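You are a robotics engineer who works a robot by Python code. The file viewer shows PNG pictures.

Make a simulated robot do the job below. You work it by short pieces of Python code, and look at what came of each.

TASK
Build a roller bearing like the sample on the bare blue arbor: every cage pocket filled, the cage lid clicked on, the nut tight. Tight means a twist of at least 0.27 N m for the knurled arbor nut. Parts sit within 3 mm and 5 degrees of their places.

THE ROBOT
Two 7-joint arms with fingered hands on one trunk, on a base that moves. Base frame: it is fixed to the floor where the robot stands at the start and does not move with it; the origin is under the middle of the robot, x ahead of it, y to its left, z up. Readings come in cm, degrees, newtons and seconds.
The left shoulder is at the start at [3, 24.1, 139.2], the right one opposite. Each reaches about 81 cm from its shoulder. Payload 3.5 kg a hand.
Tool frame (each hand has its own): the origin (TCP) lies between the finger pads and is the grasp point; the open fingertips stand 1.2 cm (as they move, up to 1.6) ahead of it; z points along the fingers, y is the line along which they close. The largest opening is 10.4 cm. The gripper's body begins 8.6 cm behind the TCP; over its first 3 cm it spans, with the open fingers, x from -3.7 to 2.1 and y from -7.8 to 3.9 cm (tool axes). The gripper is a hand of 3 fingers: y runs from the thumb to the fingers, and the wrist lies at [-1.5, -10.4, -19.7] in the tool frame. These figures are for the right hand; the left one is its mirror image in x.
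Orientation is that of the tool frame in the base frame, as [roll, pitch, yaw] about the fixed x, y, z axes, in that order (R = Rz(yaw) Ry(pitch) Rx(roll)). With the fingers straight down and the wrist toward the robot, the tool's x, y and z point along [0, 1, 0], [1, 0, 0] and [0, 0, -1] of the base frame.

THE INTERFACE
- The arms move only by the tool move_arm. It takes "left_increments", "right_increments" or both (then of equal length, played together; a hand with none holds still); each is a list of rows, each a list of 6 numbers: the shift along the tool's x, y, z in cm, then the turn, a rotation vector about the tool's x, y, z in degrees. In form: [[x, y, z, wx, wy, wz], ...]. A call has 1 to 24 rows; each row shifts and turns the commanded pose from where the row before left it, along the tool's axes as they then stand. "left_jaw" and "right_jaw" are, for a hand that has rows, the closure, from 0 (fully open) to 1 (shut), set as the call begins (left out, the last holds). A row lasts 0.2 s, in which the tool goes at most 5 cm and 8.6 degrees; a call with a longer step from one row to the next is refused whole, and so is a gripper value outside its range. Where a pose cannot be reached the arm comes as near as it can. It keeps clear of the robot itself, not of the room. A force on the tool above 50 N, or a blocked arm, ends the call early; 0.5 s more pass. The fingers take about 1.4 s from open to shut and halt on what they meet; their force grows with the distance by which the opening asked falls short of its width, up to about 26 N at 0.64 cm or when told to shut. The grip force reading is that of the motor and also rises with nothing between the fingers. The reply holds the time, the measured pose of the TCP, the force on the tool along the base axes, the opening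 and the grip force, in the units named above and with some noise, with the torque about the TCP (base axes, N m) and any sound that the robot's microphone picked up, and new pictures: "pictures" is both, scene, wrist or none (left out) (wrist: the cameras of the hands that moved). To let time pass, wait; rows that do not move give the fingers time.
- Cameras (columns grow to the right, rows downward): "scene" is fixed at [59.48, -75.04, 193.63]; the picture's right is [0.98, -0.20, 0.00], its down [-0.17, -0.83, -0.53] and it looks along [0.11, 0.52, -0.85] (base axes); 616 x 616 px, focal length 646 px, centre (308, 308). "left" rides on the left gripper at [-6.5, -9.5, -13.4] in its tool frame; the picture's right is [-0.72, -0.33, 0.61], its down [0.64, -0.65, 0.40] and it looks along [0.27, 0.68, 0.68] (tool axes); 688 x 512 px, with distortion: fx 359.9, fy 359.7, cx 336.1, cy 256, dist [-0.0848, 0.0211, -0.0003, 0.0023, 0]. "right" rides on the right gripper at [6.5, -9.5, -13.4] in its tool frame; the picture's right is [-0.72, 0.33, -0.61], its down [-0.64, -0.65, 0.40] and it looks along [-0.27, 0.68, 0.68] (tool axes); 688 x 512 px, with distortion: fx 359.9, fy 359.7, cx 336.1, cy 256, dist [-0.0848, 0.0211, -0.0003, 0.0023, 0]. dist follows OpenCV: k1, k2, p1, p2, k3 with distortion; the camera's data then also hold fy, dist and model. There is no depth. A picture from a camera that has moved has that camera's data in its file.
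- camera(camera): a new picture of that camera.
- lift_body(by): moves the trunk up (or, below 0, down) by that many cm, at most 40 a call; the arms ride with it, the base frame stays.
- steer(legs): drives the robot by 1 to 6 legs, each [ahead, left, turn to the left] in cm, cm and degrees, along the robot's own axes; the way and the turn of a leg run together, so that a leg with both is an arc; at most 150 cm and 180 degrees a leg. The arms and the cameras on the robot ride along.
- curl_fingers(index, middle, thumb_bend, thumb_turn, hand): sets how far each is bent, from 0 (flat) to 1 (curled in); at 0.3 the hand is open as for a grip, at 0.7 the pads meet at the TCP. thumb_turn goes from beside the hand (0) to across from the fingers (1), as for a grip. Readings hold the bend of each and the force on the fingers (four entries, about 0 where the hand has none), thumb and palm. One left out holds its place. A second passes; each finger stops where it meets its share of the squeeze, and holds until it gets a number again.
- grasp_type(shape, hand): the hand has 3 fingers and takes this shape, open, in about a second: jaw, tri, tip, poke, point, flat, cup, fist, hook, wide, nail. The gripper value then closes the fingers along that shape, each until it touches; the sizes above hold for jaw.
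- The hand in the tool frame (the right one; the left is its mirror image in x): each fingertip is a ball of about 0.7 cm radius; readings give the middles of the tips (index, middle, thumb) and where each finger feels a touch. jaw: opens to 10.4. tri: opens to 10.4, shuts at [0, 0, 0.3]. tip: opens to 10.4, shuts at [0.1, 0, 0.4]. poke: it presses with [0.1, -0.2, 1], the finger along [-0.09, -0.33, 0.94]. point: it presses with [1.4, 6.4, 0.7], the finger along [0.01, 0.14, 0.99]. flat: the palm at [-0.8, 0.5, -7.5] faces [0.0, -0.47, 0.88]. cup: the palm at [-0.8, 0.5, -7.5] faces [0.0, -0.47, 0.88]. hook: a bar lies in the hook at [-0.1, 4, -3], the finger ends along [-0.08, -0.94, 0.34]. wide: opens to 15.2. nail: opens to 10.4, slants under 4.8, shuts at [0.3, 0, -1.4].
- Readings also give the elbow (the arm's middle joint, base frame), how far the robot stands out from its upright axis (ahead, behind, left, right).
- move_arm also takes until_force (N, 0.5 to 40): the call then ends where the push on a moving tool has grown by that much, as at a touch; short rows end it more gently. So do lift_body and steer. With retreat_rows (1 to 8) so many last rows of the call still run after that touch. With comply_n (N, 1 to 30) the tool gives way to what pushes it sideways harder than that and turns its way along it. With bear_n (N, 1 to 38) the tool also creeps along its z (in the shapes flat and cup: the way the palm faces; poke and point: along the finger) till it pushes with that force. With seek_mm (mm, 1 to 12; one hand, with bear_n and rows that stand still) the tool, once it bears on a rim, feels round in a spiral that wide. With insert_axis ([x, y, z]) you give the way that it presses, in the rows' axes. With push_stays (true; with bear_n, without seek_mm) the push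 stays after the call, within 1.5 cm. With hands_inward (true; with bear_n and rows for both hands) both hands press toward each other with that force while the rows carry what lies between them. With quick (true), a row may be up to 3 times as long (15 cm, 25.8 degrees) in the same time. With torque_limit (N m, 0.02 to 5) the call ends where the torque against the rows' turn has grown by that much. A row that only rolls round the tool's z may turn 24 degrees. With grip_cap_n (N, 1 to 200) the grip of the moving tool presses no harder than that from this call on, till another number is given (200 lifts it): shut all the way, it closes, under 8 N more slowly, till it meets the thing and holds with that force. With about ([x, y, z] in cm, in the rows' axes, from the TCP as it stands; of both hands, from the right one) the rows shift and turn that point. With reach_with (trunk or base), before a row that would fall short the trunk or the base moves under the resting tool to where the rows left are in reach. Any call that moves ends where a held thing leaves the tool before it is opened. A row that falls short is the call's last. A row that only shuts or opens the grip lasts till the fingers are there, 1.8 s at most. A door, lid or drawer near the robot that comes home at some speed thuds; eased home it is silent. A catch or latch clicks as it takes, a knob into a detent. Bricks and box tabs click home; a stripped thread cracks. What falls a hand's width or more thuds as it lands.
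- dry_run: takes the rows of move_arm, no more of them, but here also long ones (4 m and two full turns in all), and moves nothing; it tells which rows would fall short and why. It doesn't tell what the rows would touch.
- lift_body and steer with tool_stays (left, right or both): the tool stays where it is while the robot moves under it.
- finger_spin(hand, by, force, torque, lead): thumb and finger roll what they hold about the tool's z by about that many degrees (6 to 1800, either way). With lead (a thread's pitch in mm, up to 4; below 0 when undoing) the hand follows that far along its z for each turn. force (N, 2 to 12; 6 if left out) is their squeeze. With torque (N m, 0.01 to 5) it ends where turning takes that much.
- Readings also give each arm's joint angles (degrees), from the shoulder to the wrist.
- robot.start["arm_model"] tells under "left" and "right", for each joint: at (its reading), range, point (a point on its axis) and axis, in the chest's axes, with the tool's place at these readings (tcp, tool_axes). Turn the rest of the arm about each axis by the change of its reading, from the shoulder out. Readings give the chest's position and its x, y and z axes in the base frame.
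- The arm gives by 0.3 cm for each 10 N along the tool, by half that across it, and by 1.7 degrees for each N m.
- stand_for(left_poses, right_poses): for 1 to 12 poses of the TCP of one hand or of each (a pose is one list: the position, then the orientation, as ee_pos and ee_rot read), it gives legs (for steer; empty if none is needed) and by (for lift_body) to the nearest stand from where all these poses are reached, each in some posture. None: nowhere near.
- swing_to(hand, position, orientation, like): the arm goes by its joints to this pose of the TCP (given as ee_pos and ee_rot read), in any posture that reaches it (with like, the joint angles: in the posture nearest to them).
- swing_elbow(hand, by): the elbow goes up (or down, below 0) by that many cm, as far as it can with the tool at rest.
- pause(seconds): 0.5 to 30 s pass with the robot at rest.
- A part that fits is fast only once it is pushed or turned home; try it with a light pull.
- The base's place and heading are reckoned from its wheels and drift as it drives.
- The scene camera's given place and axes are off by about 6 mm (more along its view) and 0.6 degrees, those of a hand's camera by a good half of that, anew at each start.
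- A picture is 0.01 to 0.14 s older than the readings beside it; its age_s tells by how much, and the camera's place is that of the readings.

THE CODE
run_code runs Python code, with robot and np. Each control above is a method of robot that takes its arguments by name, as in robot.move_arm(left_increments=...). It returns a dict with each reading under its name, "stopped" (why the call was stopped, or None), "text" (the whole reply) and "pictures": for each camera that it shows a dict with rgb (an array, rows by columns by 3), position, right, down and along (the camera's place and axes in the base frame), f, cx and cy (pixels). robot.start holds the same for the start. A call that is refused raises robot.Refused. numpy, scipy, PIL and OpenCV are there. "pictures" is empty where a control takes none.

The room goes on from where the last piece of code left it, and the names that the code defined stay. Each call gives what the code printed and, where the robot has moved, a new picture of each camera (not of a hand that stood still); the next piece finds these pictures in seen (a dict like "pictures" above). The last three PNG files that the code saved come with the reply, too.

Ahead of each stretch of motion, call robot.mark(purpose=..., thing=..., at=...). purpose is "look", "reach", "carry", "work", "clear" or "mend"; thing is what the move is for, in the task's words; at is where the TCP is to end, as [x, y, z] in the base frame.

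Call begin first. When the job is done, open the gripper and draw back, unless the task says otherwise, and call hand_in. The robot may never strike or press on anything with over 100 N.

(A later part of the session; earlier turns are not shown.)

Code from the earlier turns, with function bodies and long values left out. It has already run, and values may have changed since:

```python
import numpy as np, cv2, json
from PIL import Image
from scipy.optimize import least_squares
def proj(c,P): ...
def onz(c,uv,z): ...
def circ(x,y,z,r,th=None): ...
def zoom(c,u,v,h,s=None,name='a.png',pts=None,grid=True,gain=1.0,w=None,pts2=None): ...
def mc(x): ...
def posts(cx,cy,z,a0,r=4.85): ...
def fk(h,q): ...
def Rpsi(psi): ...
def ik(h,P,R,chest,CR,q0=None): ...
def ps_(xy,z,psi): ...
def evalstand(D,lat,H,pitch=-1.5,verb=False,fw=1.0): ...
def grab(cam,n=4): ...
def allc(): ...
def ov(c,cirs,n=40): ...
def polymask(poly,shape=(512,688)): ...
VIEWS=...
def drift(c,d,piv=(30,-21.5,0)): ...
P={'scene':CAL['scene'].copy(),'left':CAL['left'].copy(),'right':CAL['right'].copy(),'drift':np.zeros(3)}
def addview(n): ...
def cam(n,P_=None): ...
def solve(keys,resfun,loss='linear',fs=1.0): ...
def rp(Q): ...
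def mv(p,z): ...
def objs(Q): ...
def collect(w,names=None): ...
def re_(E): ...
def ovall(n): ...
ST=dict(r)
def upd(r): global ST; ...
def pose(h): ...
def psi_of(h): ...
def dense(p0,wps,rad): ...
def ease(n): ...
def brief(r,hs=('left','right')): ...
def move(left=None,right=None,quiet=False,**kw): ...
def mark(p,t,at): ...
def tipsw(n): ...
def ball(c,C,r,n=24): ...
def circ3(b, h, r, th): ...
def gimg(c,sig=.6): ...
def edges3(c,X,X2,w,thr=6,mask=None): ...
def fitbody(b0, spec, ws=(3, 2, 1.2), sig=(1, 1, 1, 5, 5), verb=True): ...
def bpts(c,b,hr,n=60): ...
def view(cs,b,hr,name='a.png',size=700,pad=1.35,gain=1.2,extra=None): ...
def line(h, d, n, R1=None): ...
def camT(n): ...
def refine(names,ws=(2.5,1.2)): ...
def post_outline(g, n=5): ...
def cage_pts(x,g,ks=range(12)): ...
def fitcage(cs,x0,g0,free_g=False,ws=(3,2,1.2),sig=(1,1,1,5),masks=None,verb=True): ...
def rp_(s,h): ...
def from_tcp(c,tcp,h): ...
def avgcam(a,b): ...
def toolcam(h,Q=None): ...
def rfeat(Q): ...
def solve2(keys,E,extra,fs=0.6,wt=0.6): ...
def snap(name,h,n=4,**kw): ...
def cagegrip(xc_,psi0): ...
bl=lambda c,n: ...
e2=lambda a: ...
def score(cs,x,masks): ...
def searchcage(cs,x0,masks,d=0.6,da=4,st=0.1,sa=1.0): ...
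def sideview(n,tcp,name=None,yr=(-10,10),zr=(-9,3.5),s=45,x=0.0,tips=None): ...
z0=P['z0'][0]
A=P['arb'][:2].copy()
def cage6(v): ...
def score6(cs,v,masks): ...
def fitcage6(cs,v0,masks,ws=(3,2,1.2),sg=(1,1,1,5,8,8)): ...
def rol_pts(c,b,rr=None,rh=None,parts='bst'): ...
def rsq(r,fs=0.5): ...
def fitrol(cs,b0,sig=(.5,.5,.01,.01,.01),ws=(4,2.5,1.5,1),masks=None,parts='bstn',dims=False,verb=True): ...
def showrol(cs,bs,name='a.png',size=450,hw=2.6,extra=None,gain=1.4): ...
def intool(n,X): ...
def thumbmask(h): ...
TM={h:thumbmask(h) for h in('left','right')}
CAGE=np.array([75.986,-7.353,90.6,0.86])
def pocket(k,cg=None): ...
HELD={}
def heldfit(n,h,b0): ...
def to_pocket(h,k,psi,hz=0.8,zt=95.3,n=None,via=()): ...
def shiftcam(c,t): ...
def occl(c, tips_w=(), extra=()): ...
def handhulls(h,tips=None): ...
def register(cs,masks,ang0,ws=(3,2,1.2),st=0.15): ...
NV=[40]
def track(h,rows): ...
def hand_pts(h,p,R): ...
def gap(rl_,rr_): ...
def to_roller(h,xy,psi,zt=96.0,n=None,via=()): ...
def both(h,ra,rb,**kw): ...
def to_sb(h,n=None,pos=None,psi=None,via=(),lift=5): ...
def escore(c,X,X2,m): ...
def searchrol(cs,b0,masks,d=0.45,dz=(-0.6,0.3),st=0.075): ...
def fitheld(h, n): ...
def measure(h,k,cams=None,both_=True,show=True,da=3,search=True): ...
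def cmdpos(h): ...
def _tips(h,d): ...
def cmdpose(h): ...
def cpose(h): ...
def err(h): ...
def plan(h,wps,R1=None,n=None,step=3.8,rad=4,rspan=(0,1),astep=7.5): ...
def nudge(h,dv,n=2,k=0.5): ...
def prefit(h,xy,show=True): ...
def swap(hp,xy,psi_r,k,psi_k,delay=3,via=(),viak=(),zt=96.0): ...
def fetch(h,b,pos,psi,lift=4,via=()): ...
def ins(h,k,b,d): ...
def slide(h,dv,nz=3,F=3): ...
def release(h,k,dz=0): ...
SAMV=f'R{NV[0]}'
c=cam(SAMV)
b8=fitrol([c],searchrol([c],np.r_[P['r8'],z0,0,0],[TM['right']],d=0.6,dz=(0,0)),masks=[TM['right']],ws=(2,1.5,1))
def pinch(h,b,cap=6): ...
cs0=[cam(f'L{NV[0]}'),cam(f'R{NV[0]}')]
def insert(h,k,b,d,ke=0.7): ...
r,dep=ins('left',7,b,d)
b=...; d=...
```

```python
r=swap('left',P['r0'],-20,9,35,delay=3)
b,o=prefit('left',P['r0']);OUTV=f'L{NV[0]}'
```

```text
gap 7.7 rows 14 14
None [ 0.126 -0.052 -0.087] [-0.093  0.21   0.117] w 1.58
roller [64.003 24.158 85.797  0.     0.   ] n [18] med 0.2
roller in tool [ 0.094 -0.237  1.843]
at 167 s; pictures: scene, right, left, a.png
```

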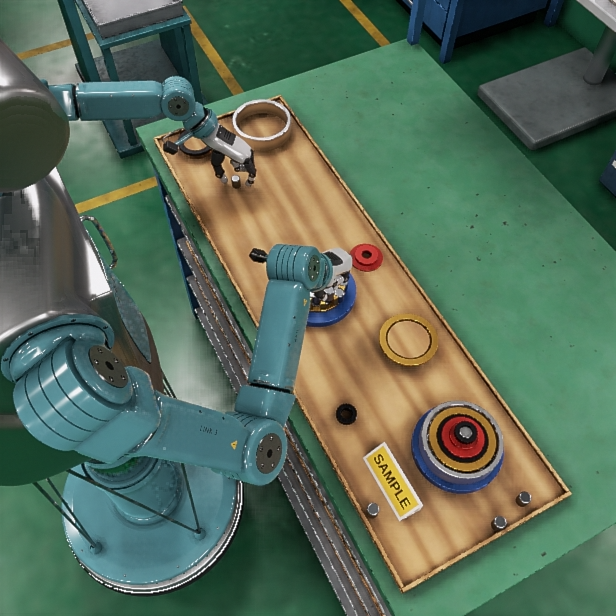

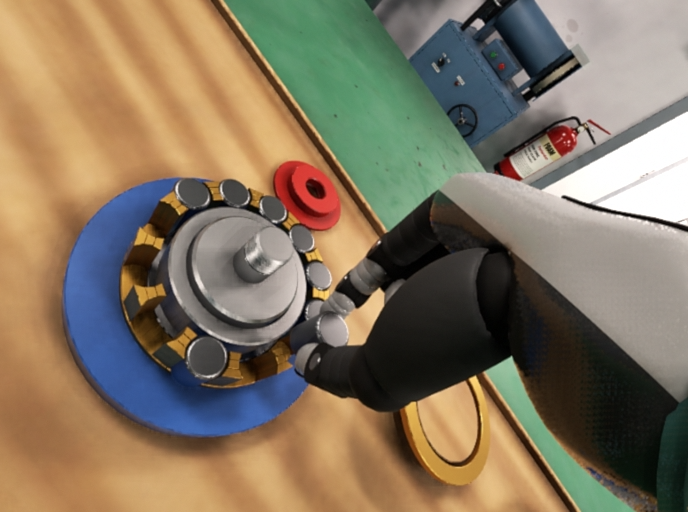

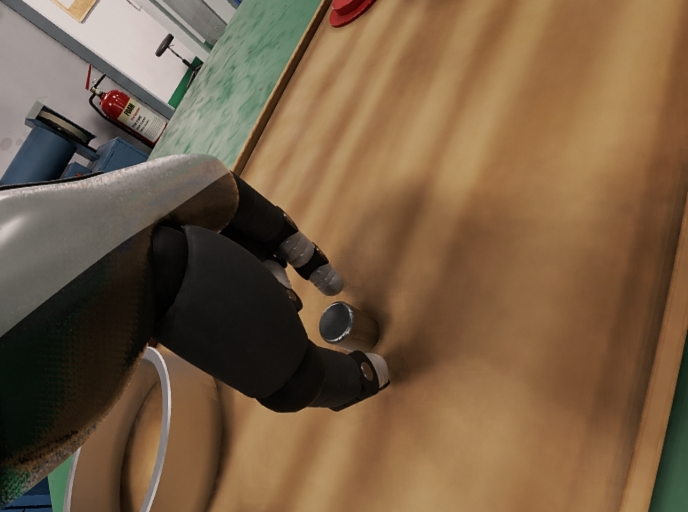

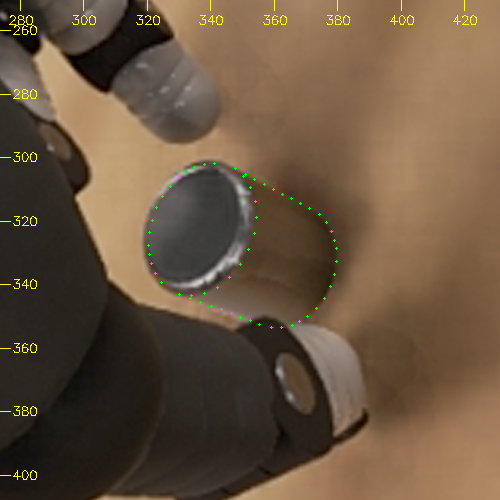

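```python
r=fetch('left',b,(69.5,5,95.5),-38,lift=5)
b,d,cs=measure('right',9,search=False)
```

```text
pinch w 1.46 ff [5.3, 0.1, 0.0, 0.1, 5.6, 0.0] tips [[0.02, 1.58, 0.36], [0.74, -0.3, -5.21], [-0.05, -1.39, 0.27]]
roller [64.352 24.11  85.797 -0.     0.   ] n [15] med 0.2
held left [0.241 0.112 1.764]
shift [ 0.349 -0.048]
gap 9.6
None 1.49
register ang -0.20 [ 0.192 -0.021 -0.086  0.062 -0.042 -0.007] n [166, 157] med 0.34
roller [ 77.136 -11.988  91.472  -0.166   1.71 ] n [28, 49] med 0.37
pocket 9 at 284.8: offset [-0.102  0.103] radial -0.13 tang -0.07 height 0.87 tilt [-0.166  1.71 ]  held [ 0.073 -0.236  1.9  ] (was [ 0.021 -0.04   1.933])
at 171 s; pictures: scene, left, a.png
```

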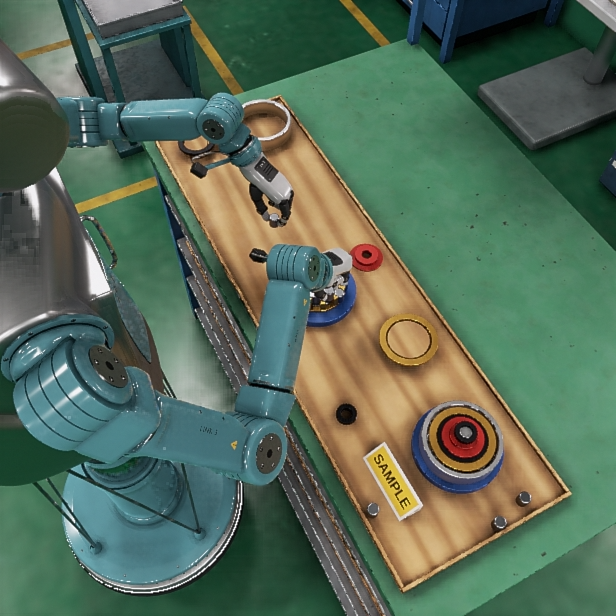

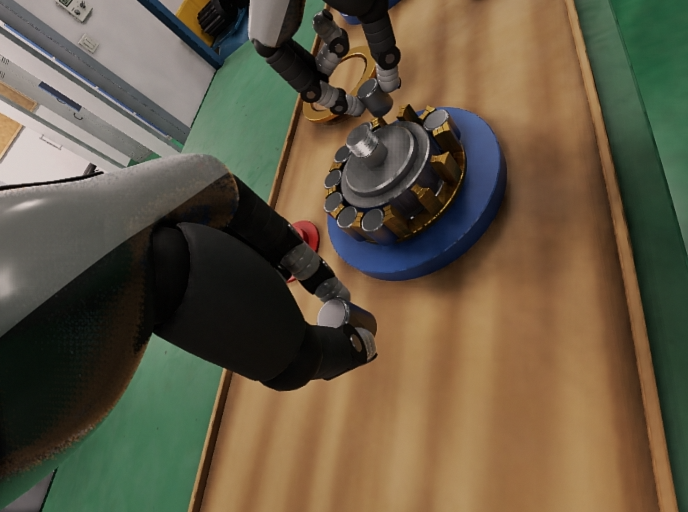

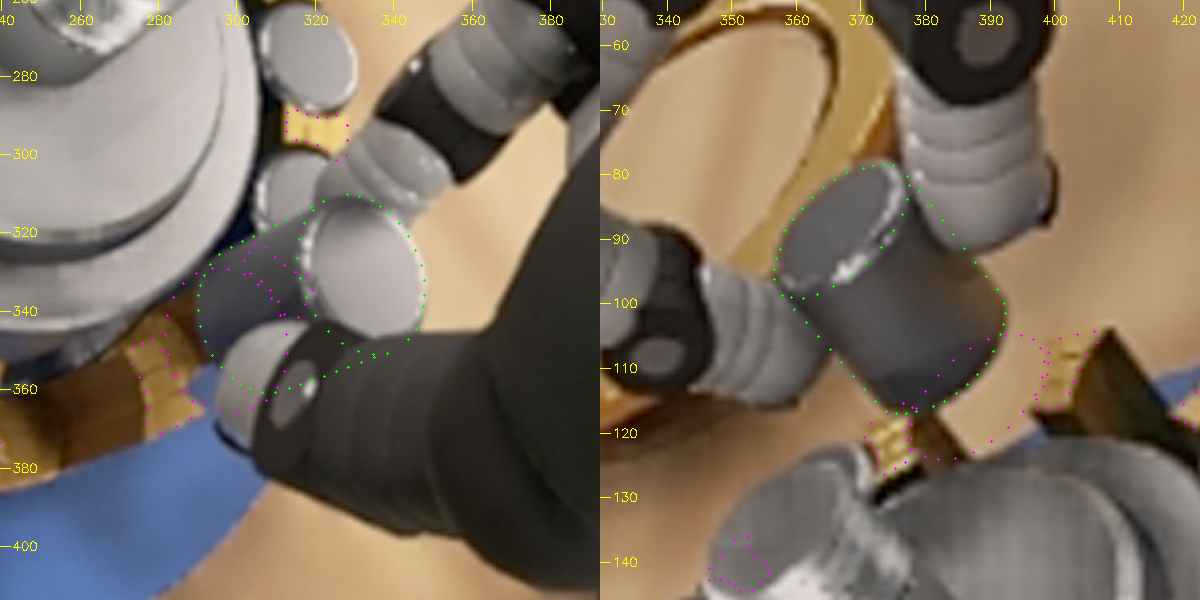

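```python
print(err('right'))
r,dep=ins('right',9,b,d)
if dep<0.4 or r['stopped']: b,d,cs=measure('right',9,search=False)
else: release('right',9)
```

```text
[-0.095  0.217  0.138]
insert right asked [ 0.035  0.049 -1.474] got [ 0.14 -0.12 -1.48] F [-0.3, -0.5, -0.8] None
depth 0.61
released 3.67 []
at 175 s; pictures: scene, right
```

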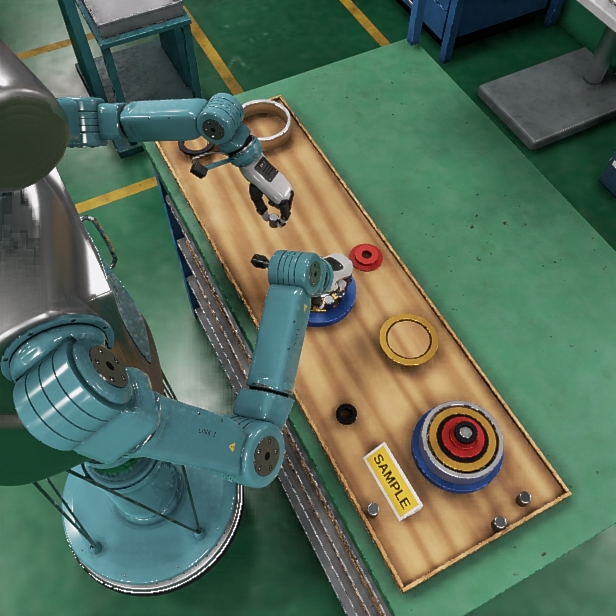

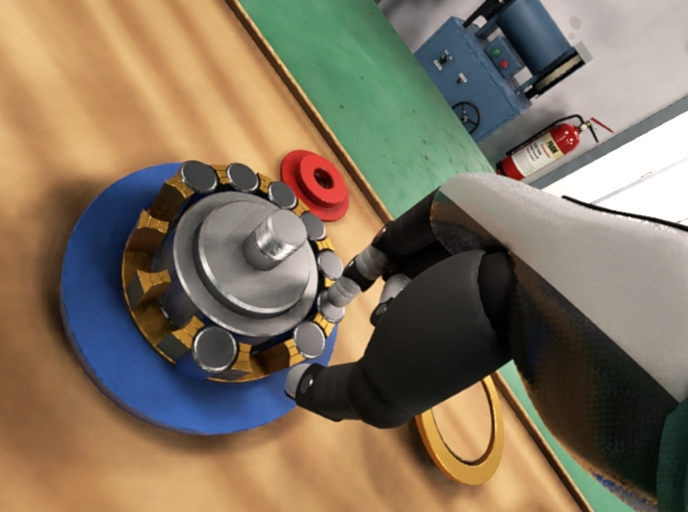

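```python
HELD['left']=np.array([0.1,0.0,1.85])
def to_pocket(h,k,psi,hz=0.8,zt=96.0,n=None,via=()):
    q,a=pocket(k);Rg=Rpsi(psi);tg=np.r_[q,CAGE[2]+hz]-Rg@HELD[h];p,R=pose(h)
    w=([np.r_[p[:2],zt]] if p[2]<zt-1.2 else [])+list(via)+[np.r_[tg[:2],zt],tg]
    return plan(h,w,Rg,rad=2.5,n=n,step=3.2,rspan=(.1,.85)),tg
r=swap('right',P['r8'],100,8,-20,delay=5,viak=[(72.0,-8.5,96.3)])
b,o=prefit('right',P['r8'])
```

```text
gap 10.1 rows 15 15
None [-0.057 -0.128 -0.217] [ 0.003 -0.064  0.16 ] w 1.56
roller [ 76.421 -51.265  85.797  -0.      0.   ] n [31] med 0.24
roller in tool [-0.04  -0.112  1.713]
at 178 s; pictures: scene, right, left, a.png
```

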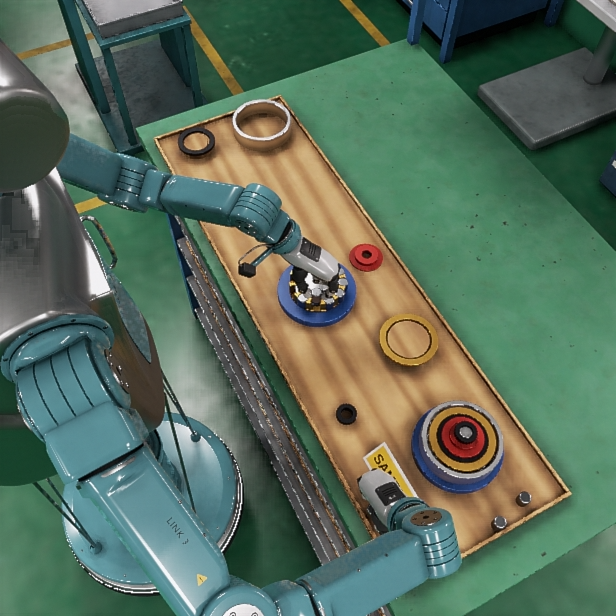

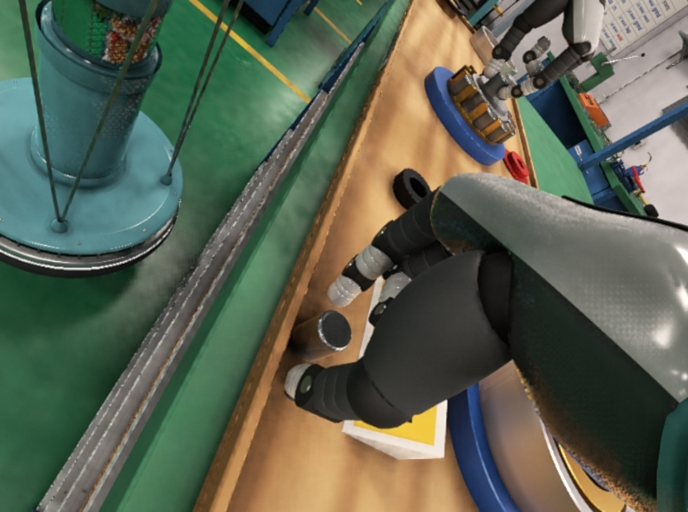

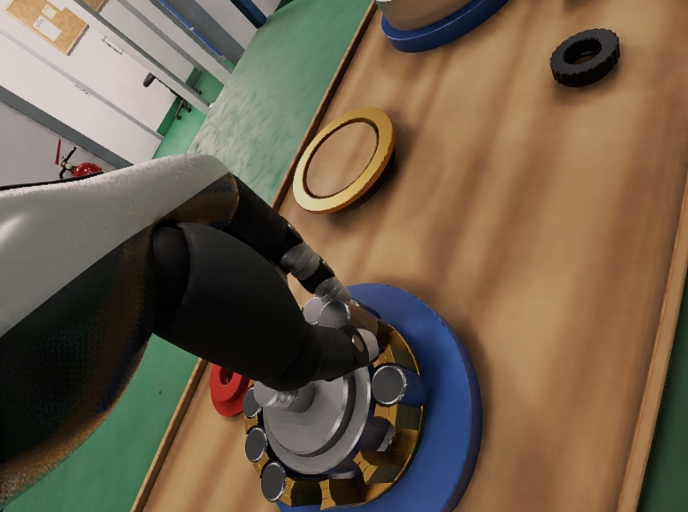

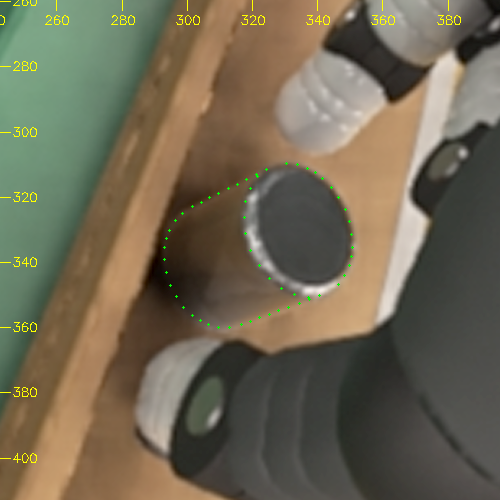

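```python
b8=b.copy()
cL=snap('Lchk','left',3);cR=snap('Rchk','right',3)
p,R=pose('left');q=p+R@HELD['left']
u=proj(cR,(q+[0,0,1])[None])[0]
Image.fromarray(np.hstack([zoom(cL,345,320,50,s=6,name=None,gain=1.4),zoom(cR,u[0],u[1],30,s=10,name=None,gain=1.2)])).save('a.png')
print(ST['left_finger forces'],ST['left_fingertips'],ST['left_touch'],ST['left_gripper_width'])
```

```text
[2.6, 0.0, 0.0, 0.0, 2.9, 0.0] [[-0.03, 1.55, 0.37], [0.92, -0.25, -5.35], [-0.01, -1.47, 0.24]] [[0.04, 1.1, 0.34], None, [0.01, -0.76, 0.33]] 1.56
at 178 s; pictures: a.png
```

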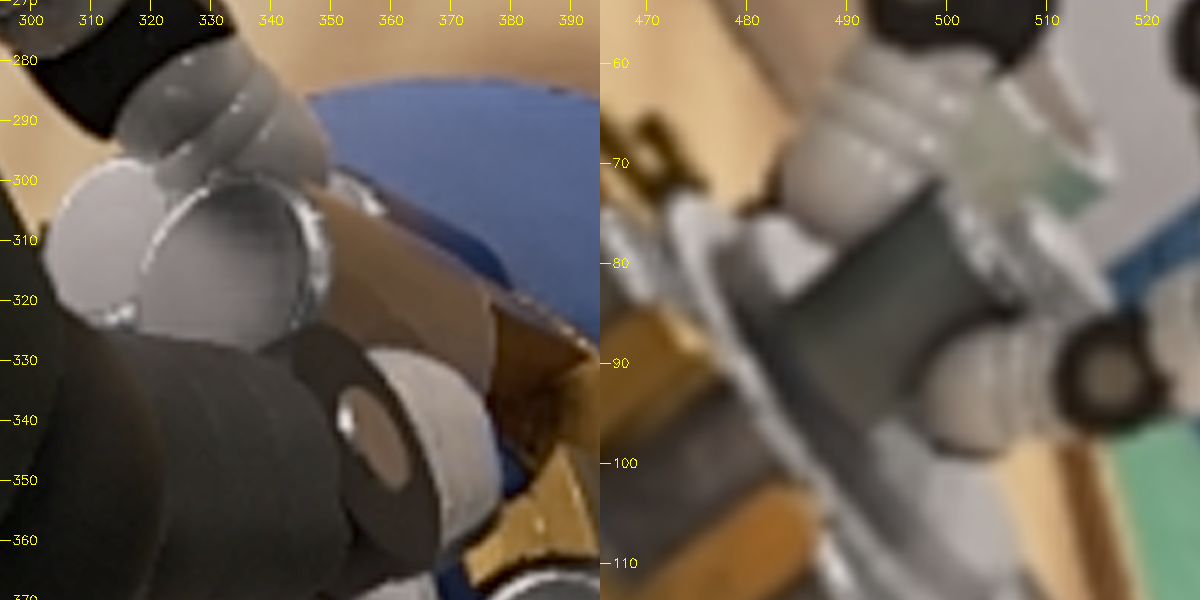

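```python
b,d,cs=measure('left',8,cams=[cL,cR],search=False)
```

```text
register ang -0.15 [ 0.06   0.048 -0.091  0.144 -0.034 -0.143] n [101, 85] med 0.39
roller [ 74.938 -12.113  91.33   -0.282  -0.74 ] n [23, 34] med 0.42
pocket 8 at 254.8: offset [ 0.233 -0.03 ] radial -0.03 tang 0.23 height 0.73 tilt [-0.282 -0.74 ]  held [0.149 0.161 1.99 ] (was [0.1  0.   1.85])
at 178 s; pictures: a.png
```

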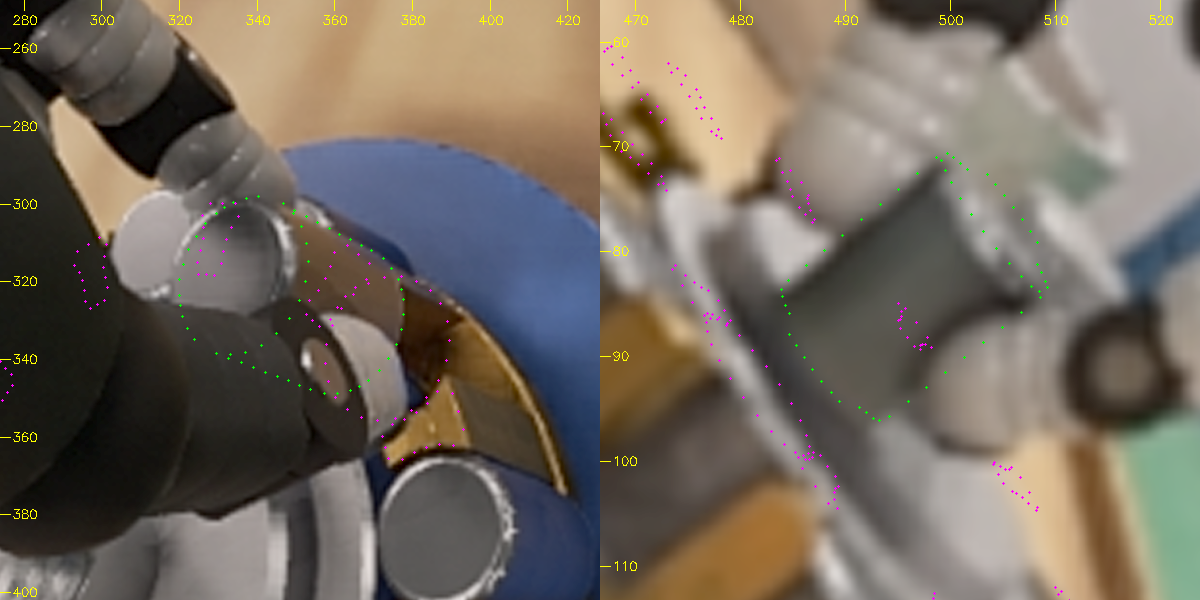

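```python
print(err('left'))
r,dep=ins('left',8,b,d)
print(r['left_finger forces'])
if dep<0.4 or r['stopped']: b,d,cs=measure('left',8,search=False)
else:
    c=snap('Lchk2','left',1);zoom(c,345,320,50,s=6,gain=1.4)
```

```text
[ 0.014 -0.031  0.132]
insert left asked [-0.224  0.008 -1.424] got [-0.16 -0.01 -1.34] F [-0.7, -0.3, 0.3] None
depth 0.61
[2.7, 0.0, 0.0, 0.0, 2.9, 0.0]
at 180 s; pictures: scene, left, a.png
```

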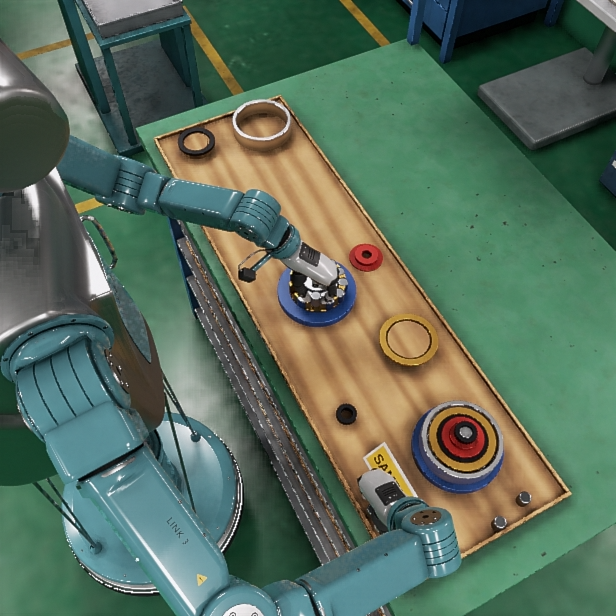

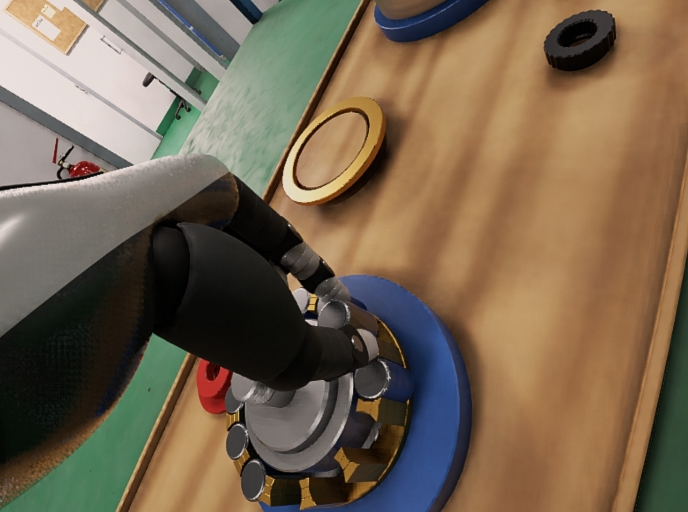

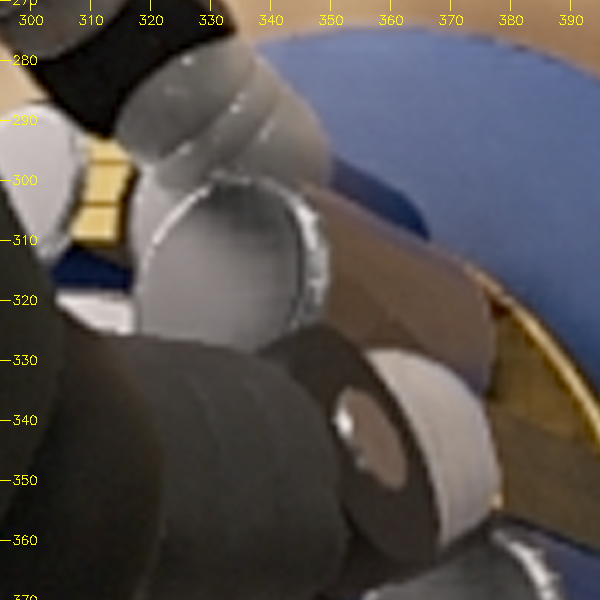

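```python
release('left',8)
c=cam(SAMV);zoom(c,375,105,115,name='b.png',gain=1.3);
print(P['blk'],P['lid'],P['red'],P['out'],[k for k in P if not k.startswith('v')])
```

```text
released 3.84 []
[56.72  37.236  2.304  4.314  3.006] [ 90.652 -21.848   2.111   5.544   4.267] [87.788 -0.64   3.523  1.155  2.352  1.02 ] [72.39  40.007  3.543  6.801  5.959] ['scene', 'left', 'right', 'drift', 'r0', 'r1', 'r2', 'r3', 'r4', 'r5', 'r6', 'r7', 'r8', 'r9', 'r10', 'r11', 'z0', 'rolr', 'arb', 'inn', 'out', 'blk', 'lid', 'cag', 'red', 'nut', 'sam', 'fd']
at 181 s; pictures: scene, left, b.png
```

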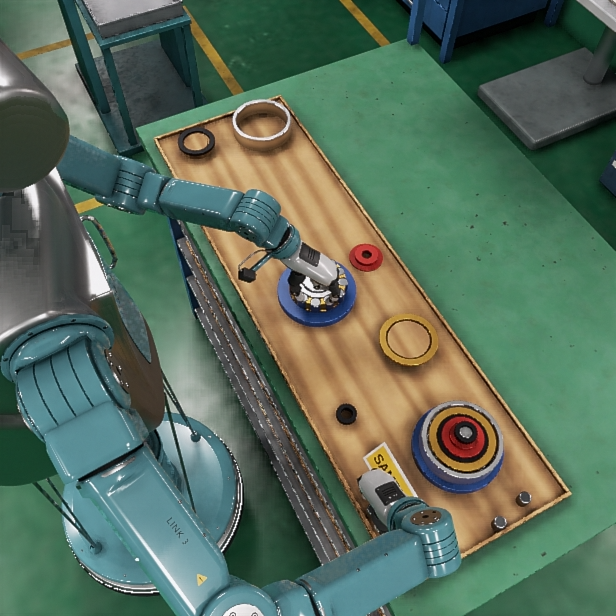

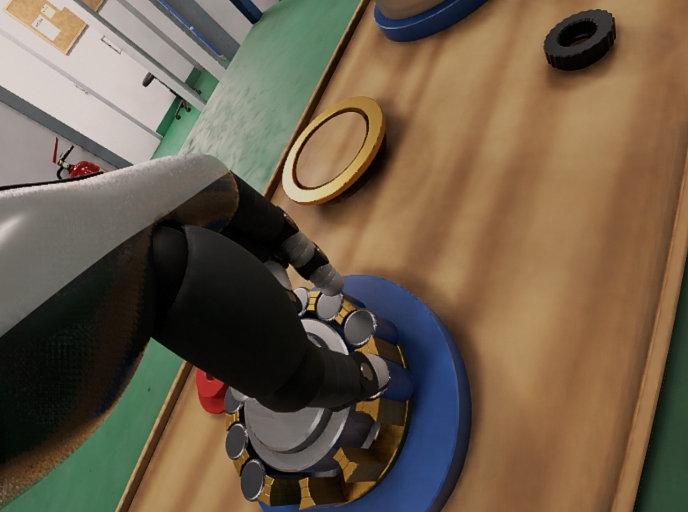

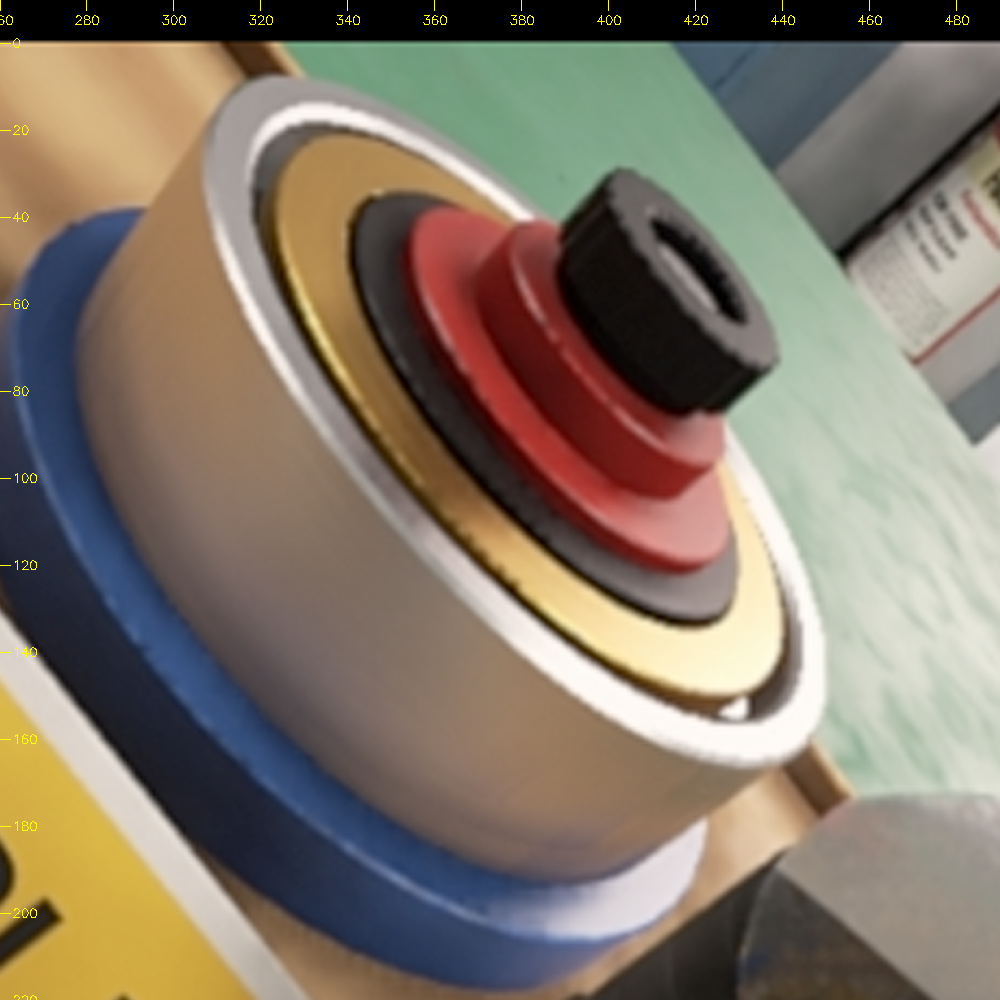

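```python
c=cam(SAMV)
def px(X,Y): return (260+X/4.348,-10+Y/4.348)
# hand-picked edge points from the zoom
pts={'outO':[(203,170),(225,100),(275,74),(350,90),(825,670),(815,735),(760,766),(660,745),(560,685),(450,590),(330,440),(240,290)],
'lidO':[(273,220),(290,160),(345,135),(400,145),(783,630),(770,680),(720,697),(640,675),(540,610),(440,510),(340,380),(290,290)],
'blkO':[(348,260),(358,210),(400,193),(739,580),(725,615),(690,628),(610,605),(520,540),(440,450),(380,360)],
'redF':[(408,260),(420,218),(450,207),(730,530),(715,565),(680,572),(600,545),(520,470),(440,360)],
'redB':[(478,285),(495,250),(520,222),(724,440),(710,460),(680,465),(620,420),(540,325),(505,250)]}
def cres(x,uv):
    th=np.linspace(0,2*np.pi,1440);Q=proj(c,circ(x[0],x[1],x[2],x[3],th))
    return np.array([np.linalg.norm(Q-u,axis=1).min() for u in uv])
def cres2(x,uv):
    X=onz(c,np.array(uv),x[2]);return (np.linalg.norm(X[:,:2]-x[:2],axis=1)-x[3])*10
uv={k:np.array([px(*p) for p in v]) for k,v in pts.items()}
f=least_squares(lambda x:cres2(np.r_[x,6.8],uv['outO']),[93.35,-43.45,91.1]);print('outer',f.x,f.fun.round(1));SC=f.x[:2]
for k in ('lidO','blkO','redF'):
    f=least_squares(lambda x:cres2(np.r_[SC,x],uv[k]),[91.1,5]);print(k,f.x,f.fun.round(1))
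zoom(c,352,50,35,name='a.png',gain=1.8);zoom(c,415,125,35,name='b.png',gain=1.3);
```

```text
outer [ 93.399 -43.329  91.169] [ 0.3 -0.2  0.5  0.  -0.3  0.  -0.3  0.2  0.6  0.7 -1.  -0.5]
lidO [91.207  5.604] [ 0.6 -0.6 -0.3  0.8 -0.2 -0.1 -0.8 -0.4  0.2 -0.5  0.2  1.1]
blkO [91.22   4.345] [-0.6 -0.3  0.5  0.7 -0.4 -1.  -0.1  0.8  0.2  0.3]
redF [91.639  3.625] [-1.5 -0.7  1.   0.9 -0.7 -1.2  1.7  0.8 -0.2]
at 181 s; pictures: a.png, b.png
```

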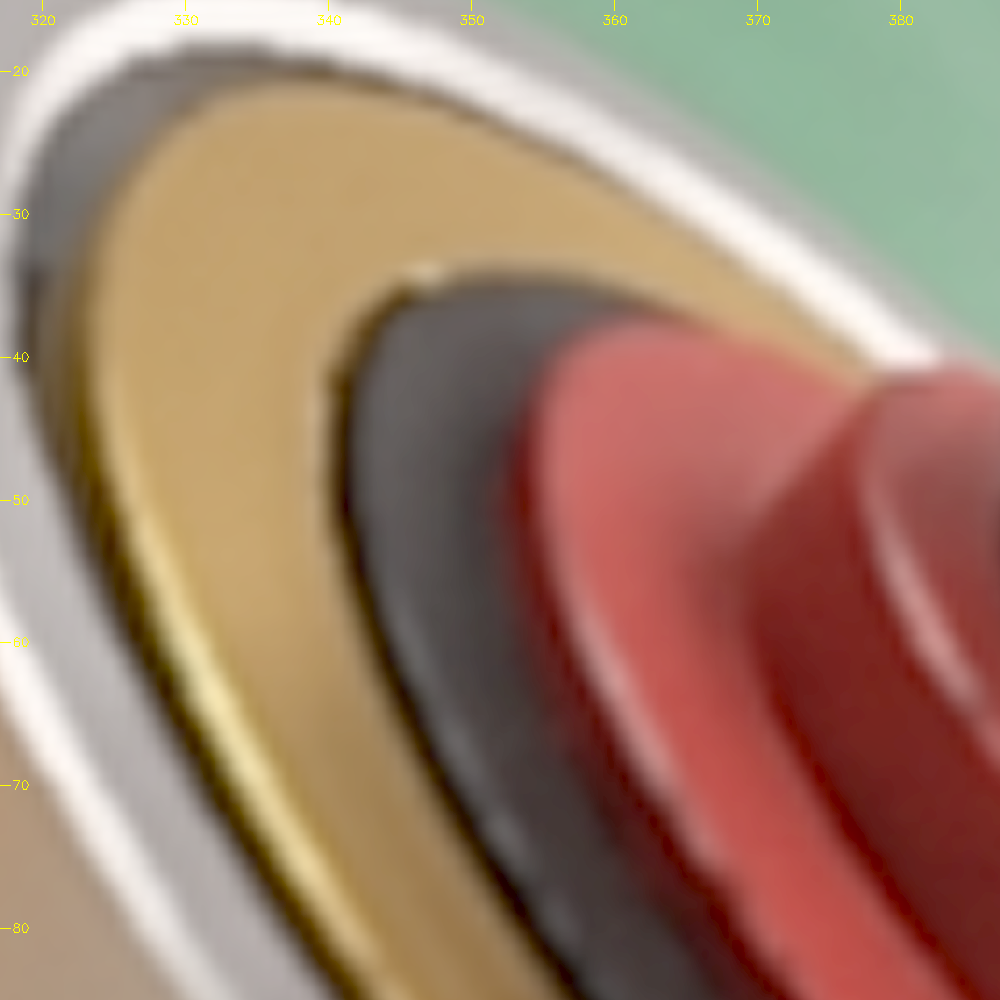

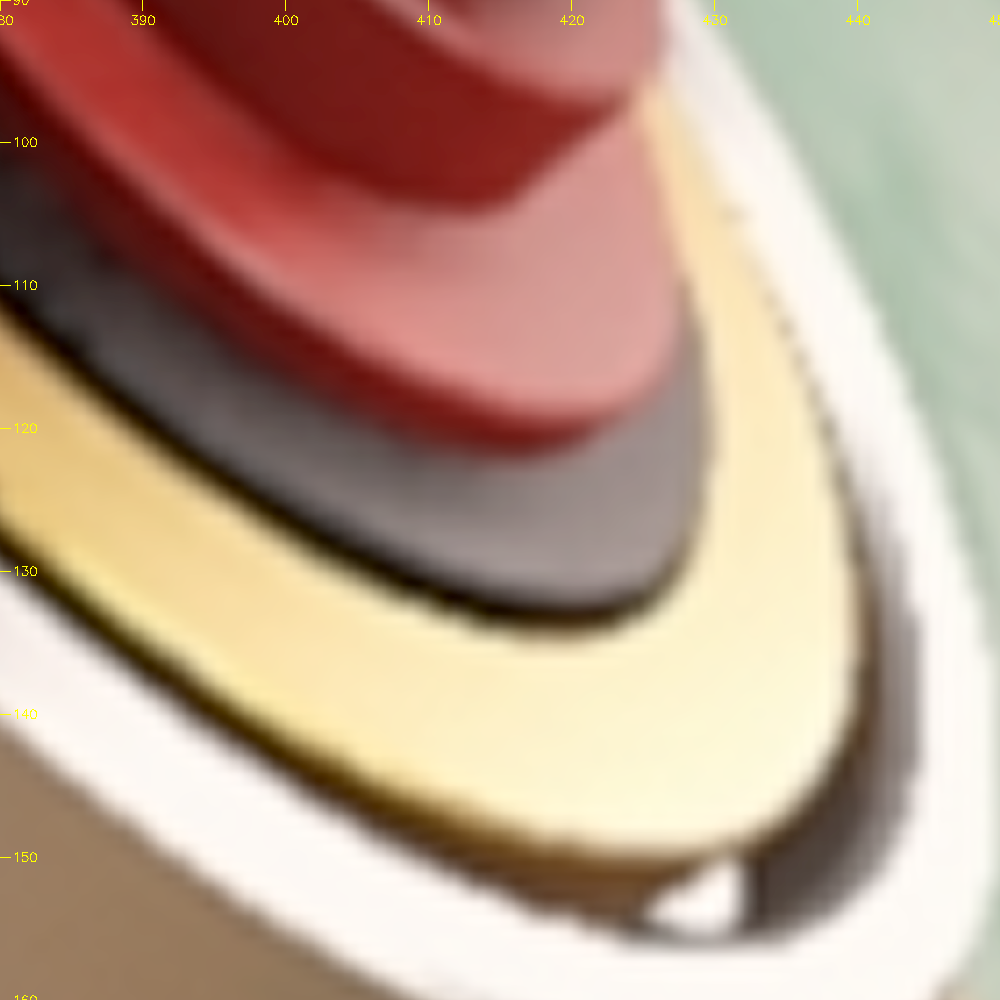

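```python
r,bb=pinch('right',b8)
def camat(h,p,psi):
    c=dict(cam('Lchk' if h=='left' else 'Rchk'));p0,R0=VIEWS['Lchk' if h=='left' else 'Rchk']['tcp'];R=Rpsi(psi) if np.isscalar(psi) else psi;M=R@R0.T
    c['position']=np.array(p)+M@(c['position']-p0)
    for k in ('right','down','along'): c[k]=M@np.array(c[k])
    return c
BLK=np.r_[P['blk'][:2],z0+2.3]
for psi in (-10,-25,-35,-45):
    c=camat('left',BLK+[0,0,4],psi);print(psi,proj(c,np.array([[*A,91],BLK])).round(0))
for pos,psi in (((67,13,95.5),-42),((68,10,96),-45),((66,11,96),-35)):
    c=camat('left',pos,psi);print(pos,psi,proj(c,np.array([[*A,91],[*pocket(4)[0],91],[*pocket(6)[0],91]])).round(0))
```

```text
pinch w 1.11 ff [6.5, 0.0, 0.0, 0.0, 6.5, 0.1] tips [[0.01, 1.21, 0.46], [-0.93, -0.24, -5.33], [0.0, -1.79, 0.24]]
roller [ 76.507 -51.344  85.797   0.      0.   ] n [16] med 0.22
held right [-0.024 -0.138  2.103]
shift [ 0.086 -0.079]
-10 [[ 634. -297.]
 [ 387.  340.]]
-25 [[ 458. -147.]
 [ 387.  340.]]
-35 [[387. -88.]
 [387. 340.]]
-45 [[329. -38.]
 [387. 340.]]
(67, 13, 95.5) -42 [[370.  94.]
 [391. 117.]
 [420.  68.]]
(68, 10, 96) -45 [[363. 129.]
 [386. 155.]
 [414. 103.]]
(66, 11, 96) -35 [[382. 103.]
 [400. 133.]
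 [435.  82.]]
at 183 s; pictures: scene, right
```

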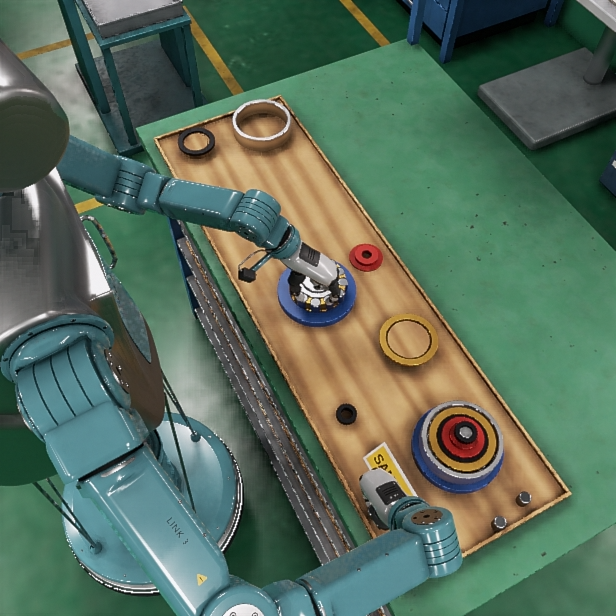

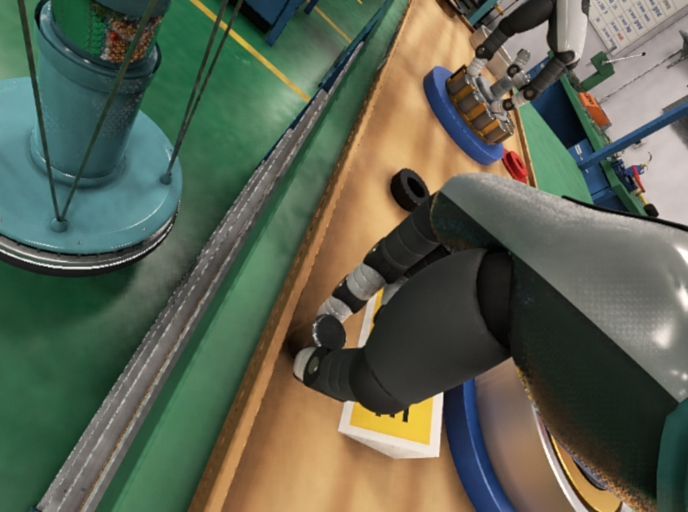

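```python
p,R=pose('left');tl=BLK+[0,0,2.6]
mk=lambda n:plan('left',[np.r_[p[:2],97.0],np.r_[tl[:2],95.5],tl],-20,n=n,rad=3,step=4.2,rspan=(.1,.9))
rl=mk(None);n=len(rl)
rr,tr=to_pocket('right',6,88,n=n,via=[(71.2,-20,96)])
print(n,np.abs(rr[:,:3]).max(),robot.dry_run(left_increments=rl.tolist(),right_increments=rr.tolist())['text'][:60])
assert np.linalg.norm(rr[:,:3],axis=1).max()<4.8
mark('reach','black ring',tl)
r=both('left',rl,rr,quiet=True);print(r['stopped'],pose('left')[0]-tl,pose('right')[0]-tr,r['right_finger forces'])
r=upd(robot.grasp_type(shape='jaw',hand='left'));brief(r,('left',))
cB=snap('Lblk1','left',3)
```

```text
17 3.527855362543599 every row is in reach
left fingertips at the last pose, as n
gap 30.3 rows 17 17
None [-0.34  -0.096 -0.007] [ 0.119  0.16  -0.123] [6.3, 0.1, 0.0, 0.0, 6.1, 0.0]
t 187.9 stopped: None
  left [56.42 37.13 90.7 ] rot [179.8, 0.1, 69.8] F [0.6, 0.5, 0.7] T [-0.02, 0.0, 0.01] w 9.42 gf 0.1 ff [0.0, 0.0, 0.0, 0.0, 0.1, 0.0]
     tips [[-0.54, 5.67, 0.31], [1.08, 5.6, 0.44], [-0.02, -5.83, 0.19]] q [8.1, 62.6, -9.6, 78.9, 93.7, -55.9, -54.5] el [23.18, 29.25, 116.03]
  > right_touch: [[0.06, 0.76, 0.49], -, [0.01, -1.27, 0.37]]
at 189 s; pictures: scene, right, left
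```

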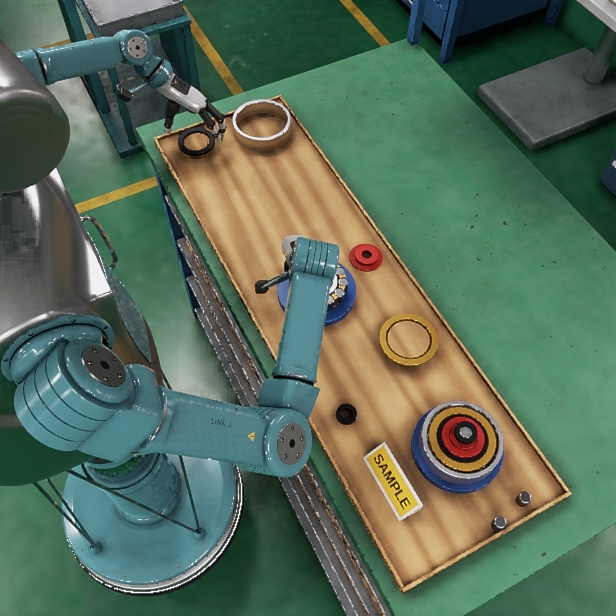

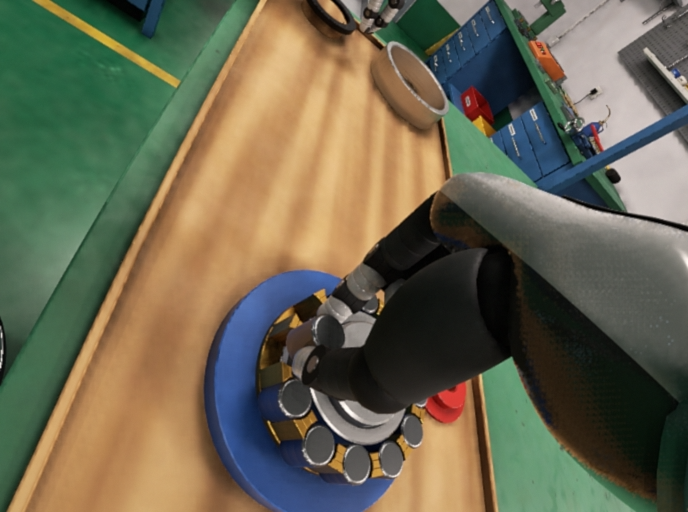

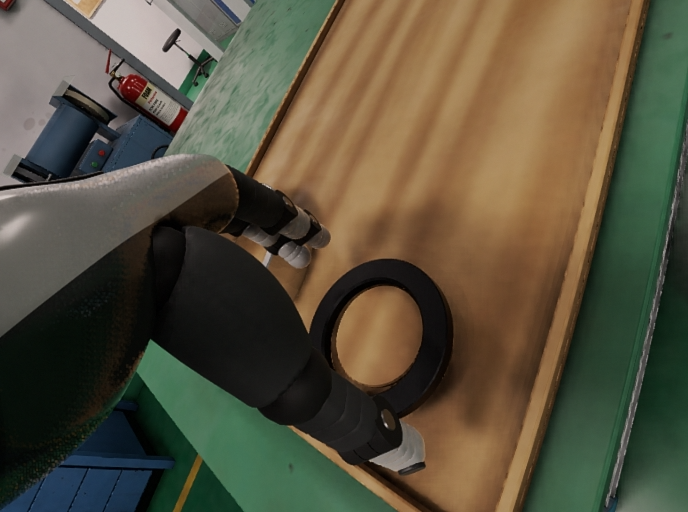

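```python
cB=snap('Lblk1','left',5)
b0=np.r_[BLK,0,0]
hr=[(0,4.3),(0,3.0),(-0.58,4.3),(-0.58,3.0)]
view([cB],b0,hr,size=1000,gain=2.2,pad=1.2)
zoom(cB,382,338,90,name='b.png',gain=2.6);
```

```text
at 193 s; pictures: a.png, b.png
```

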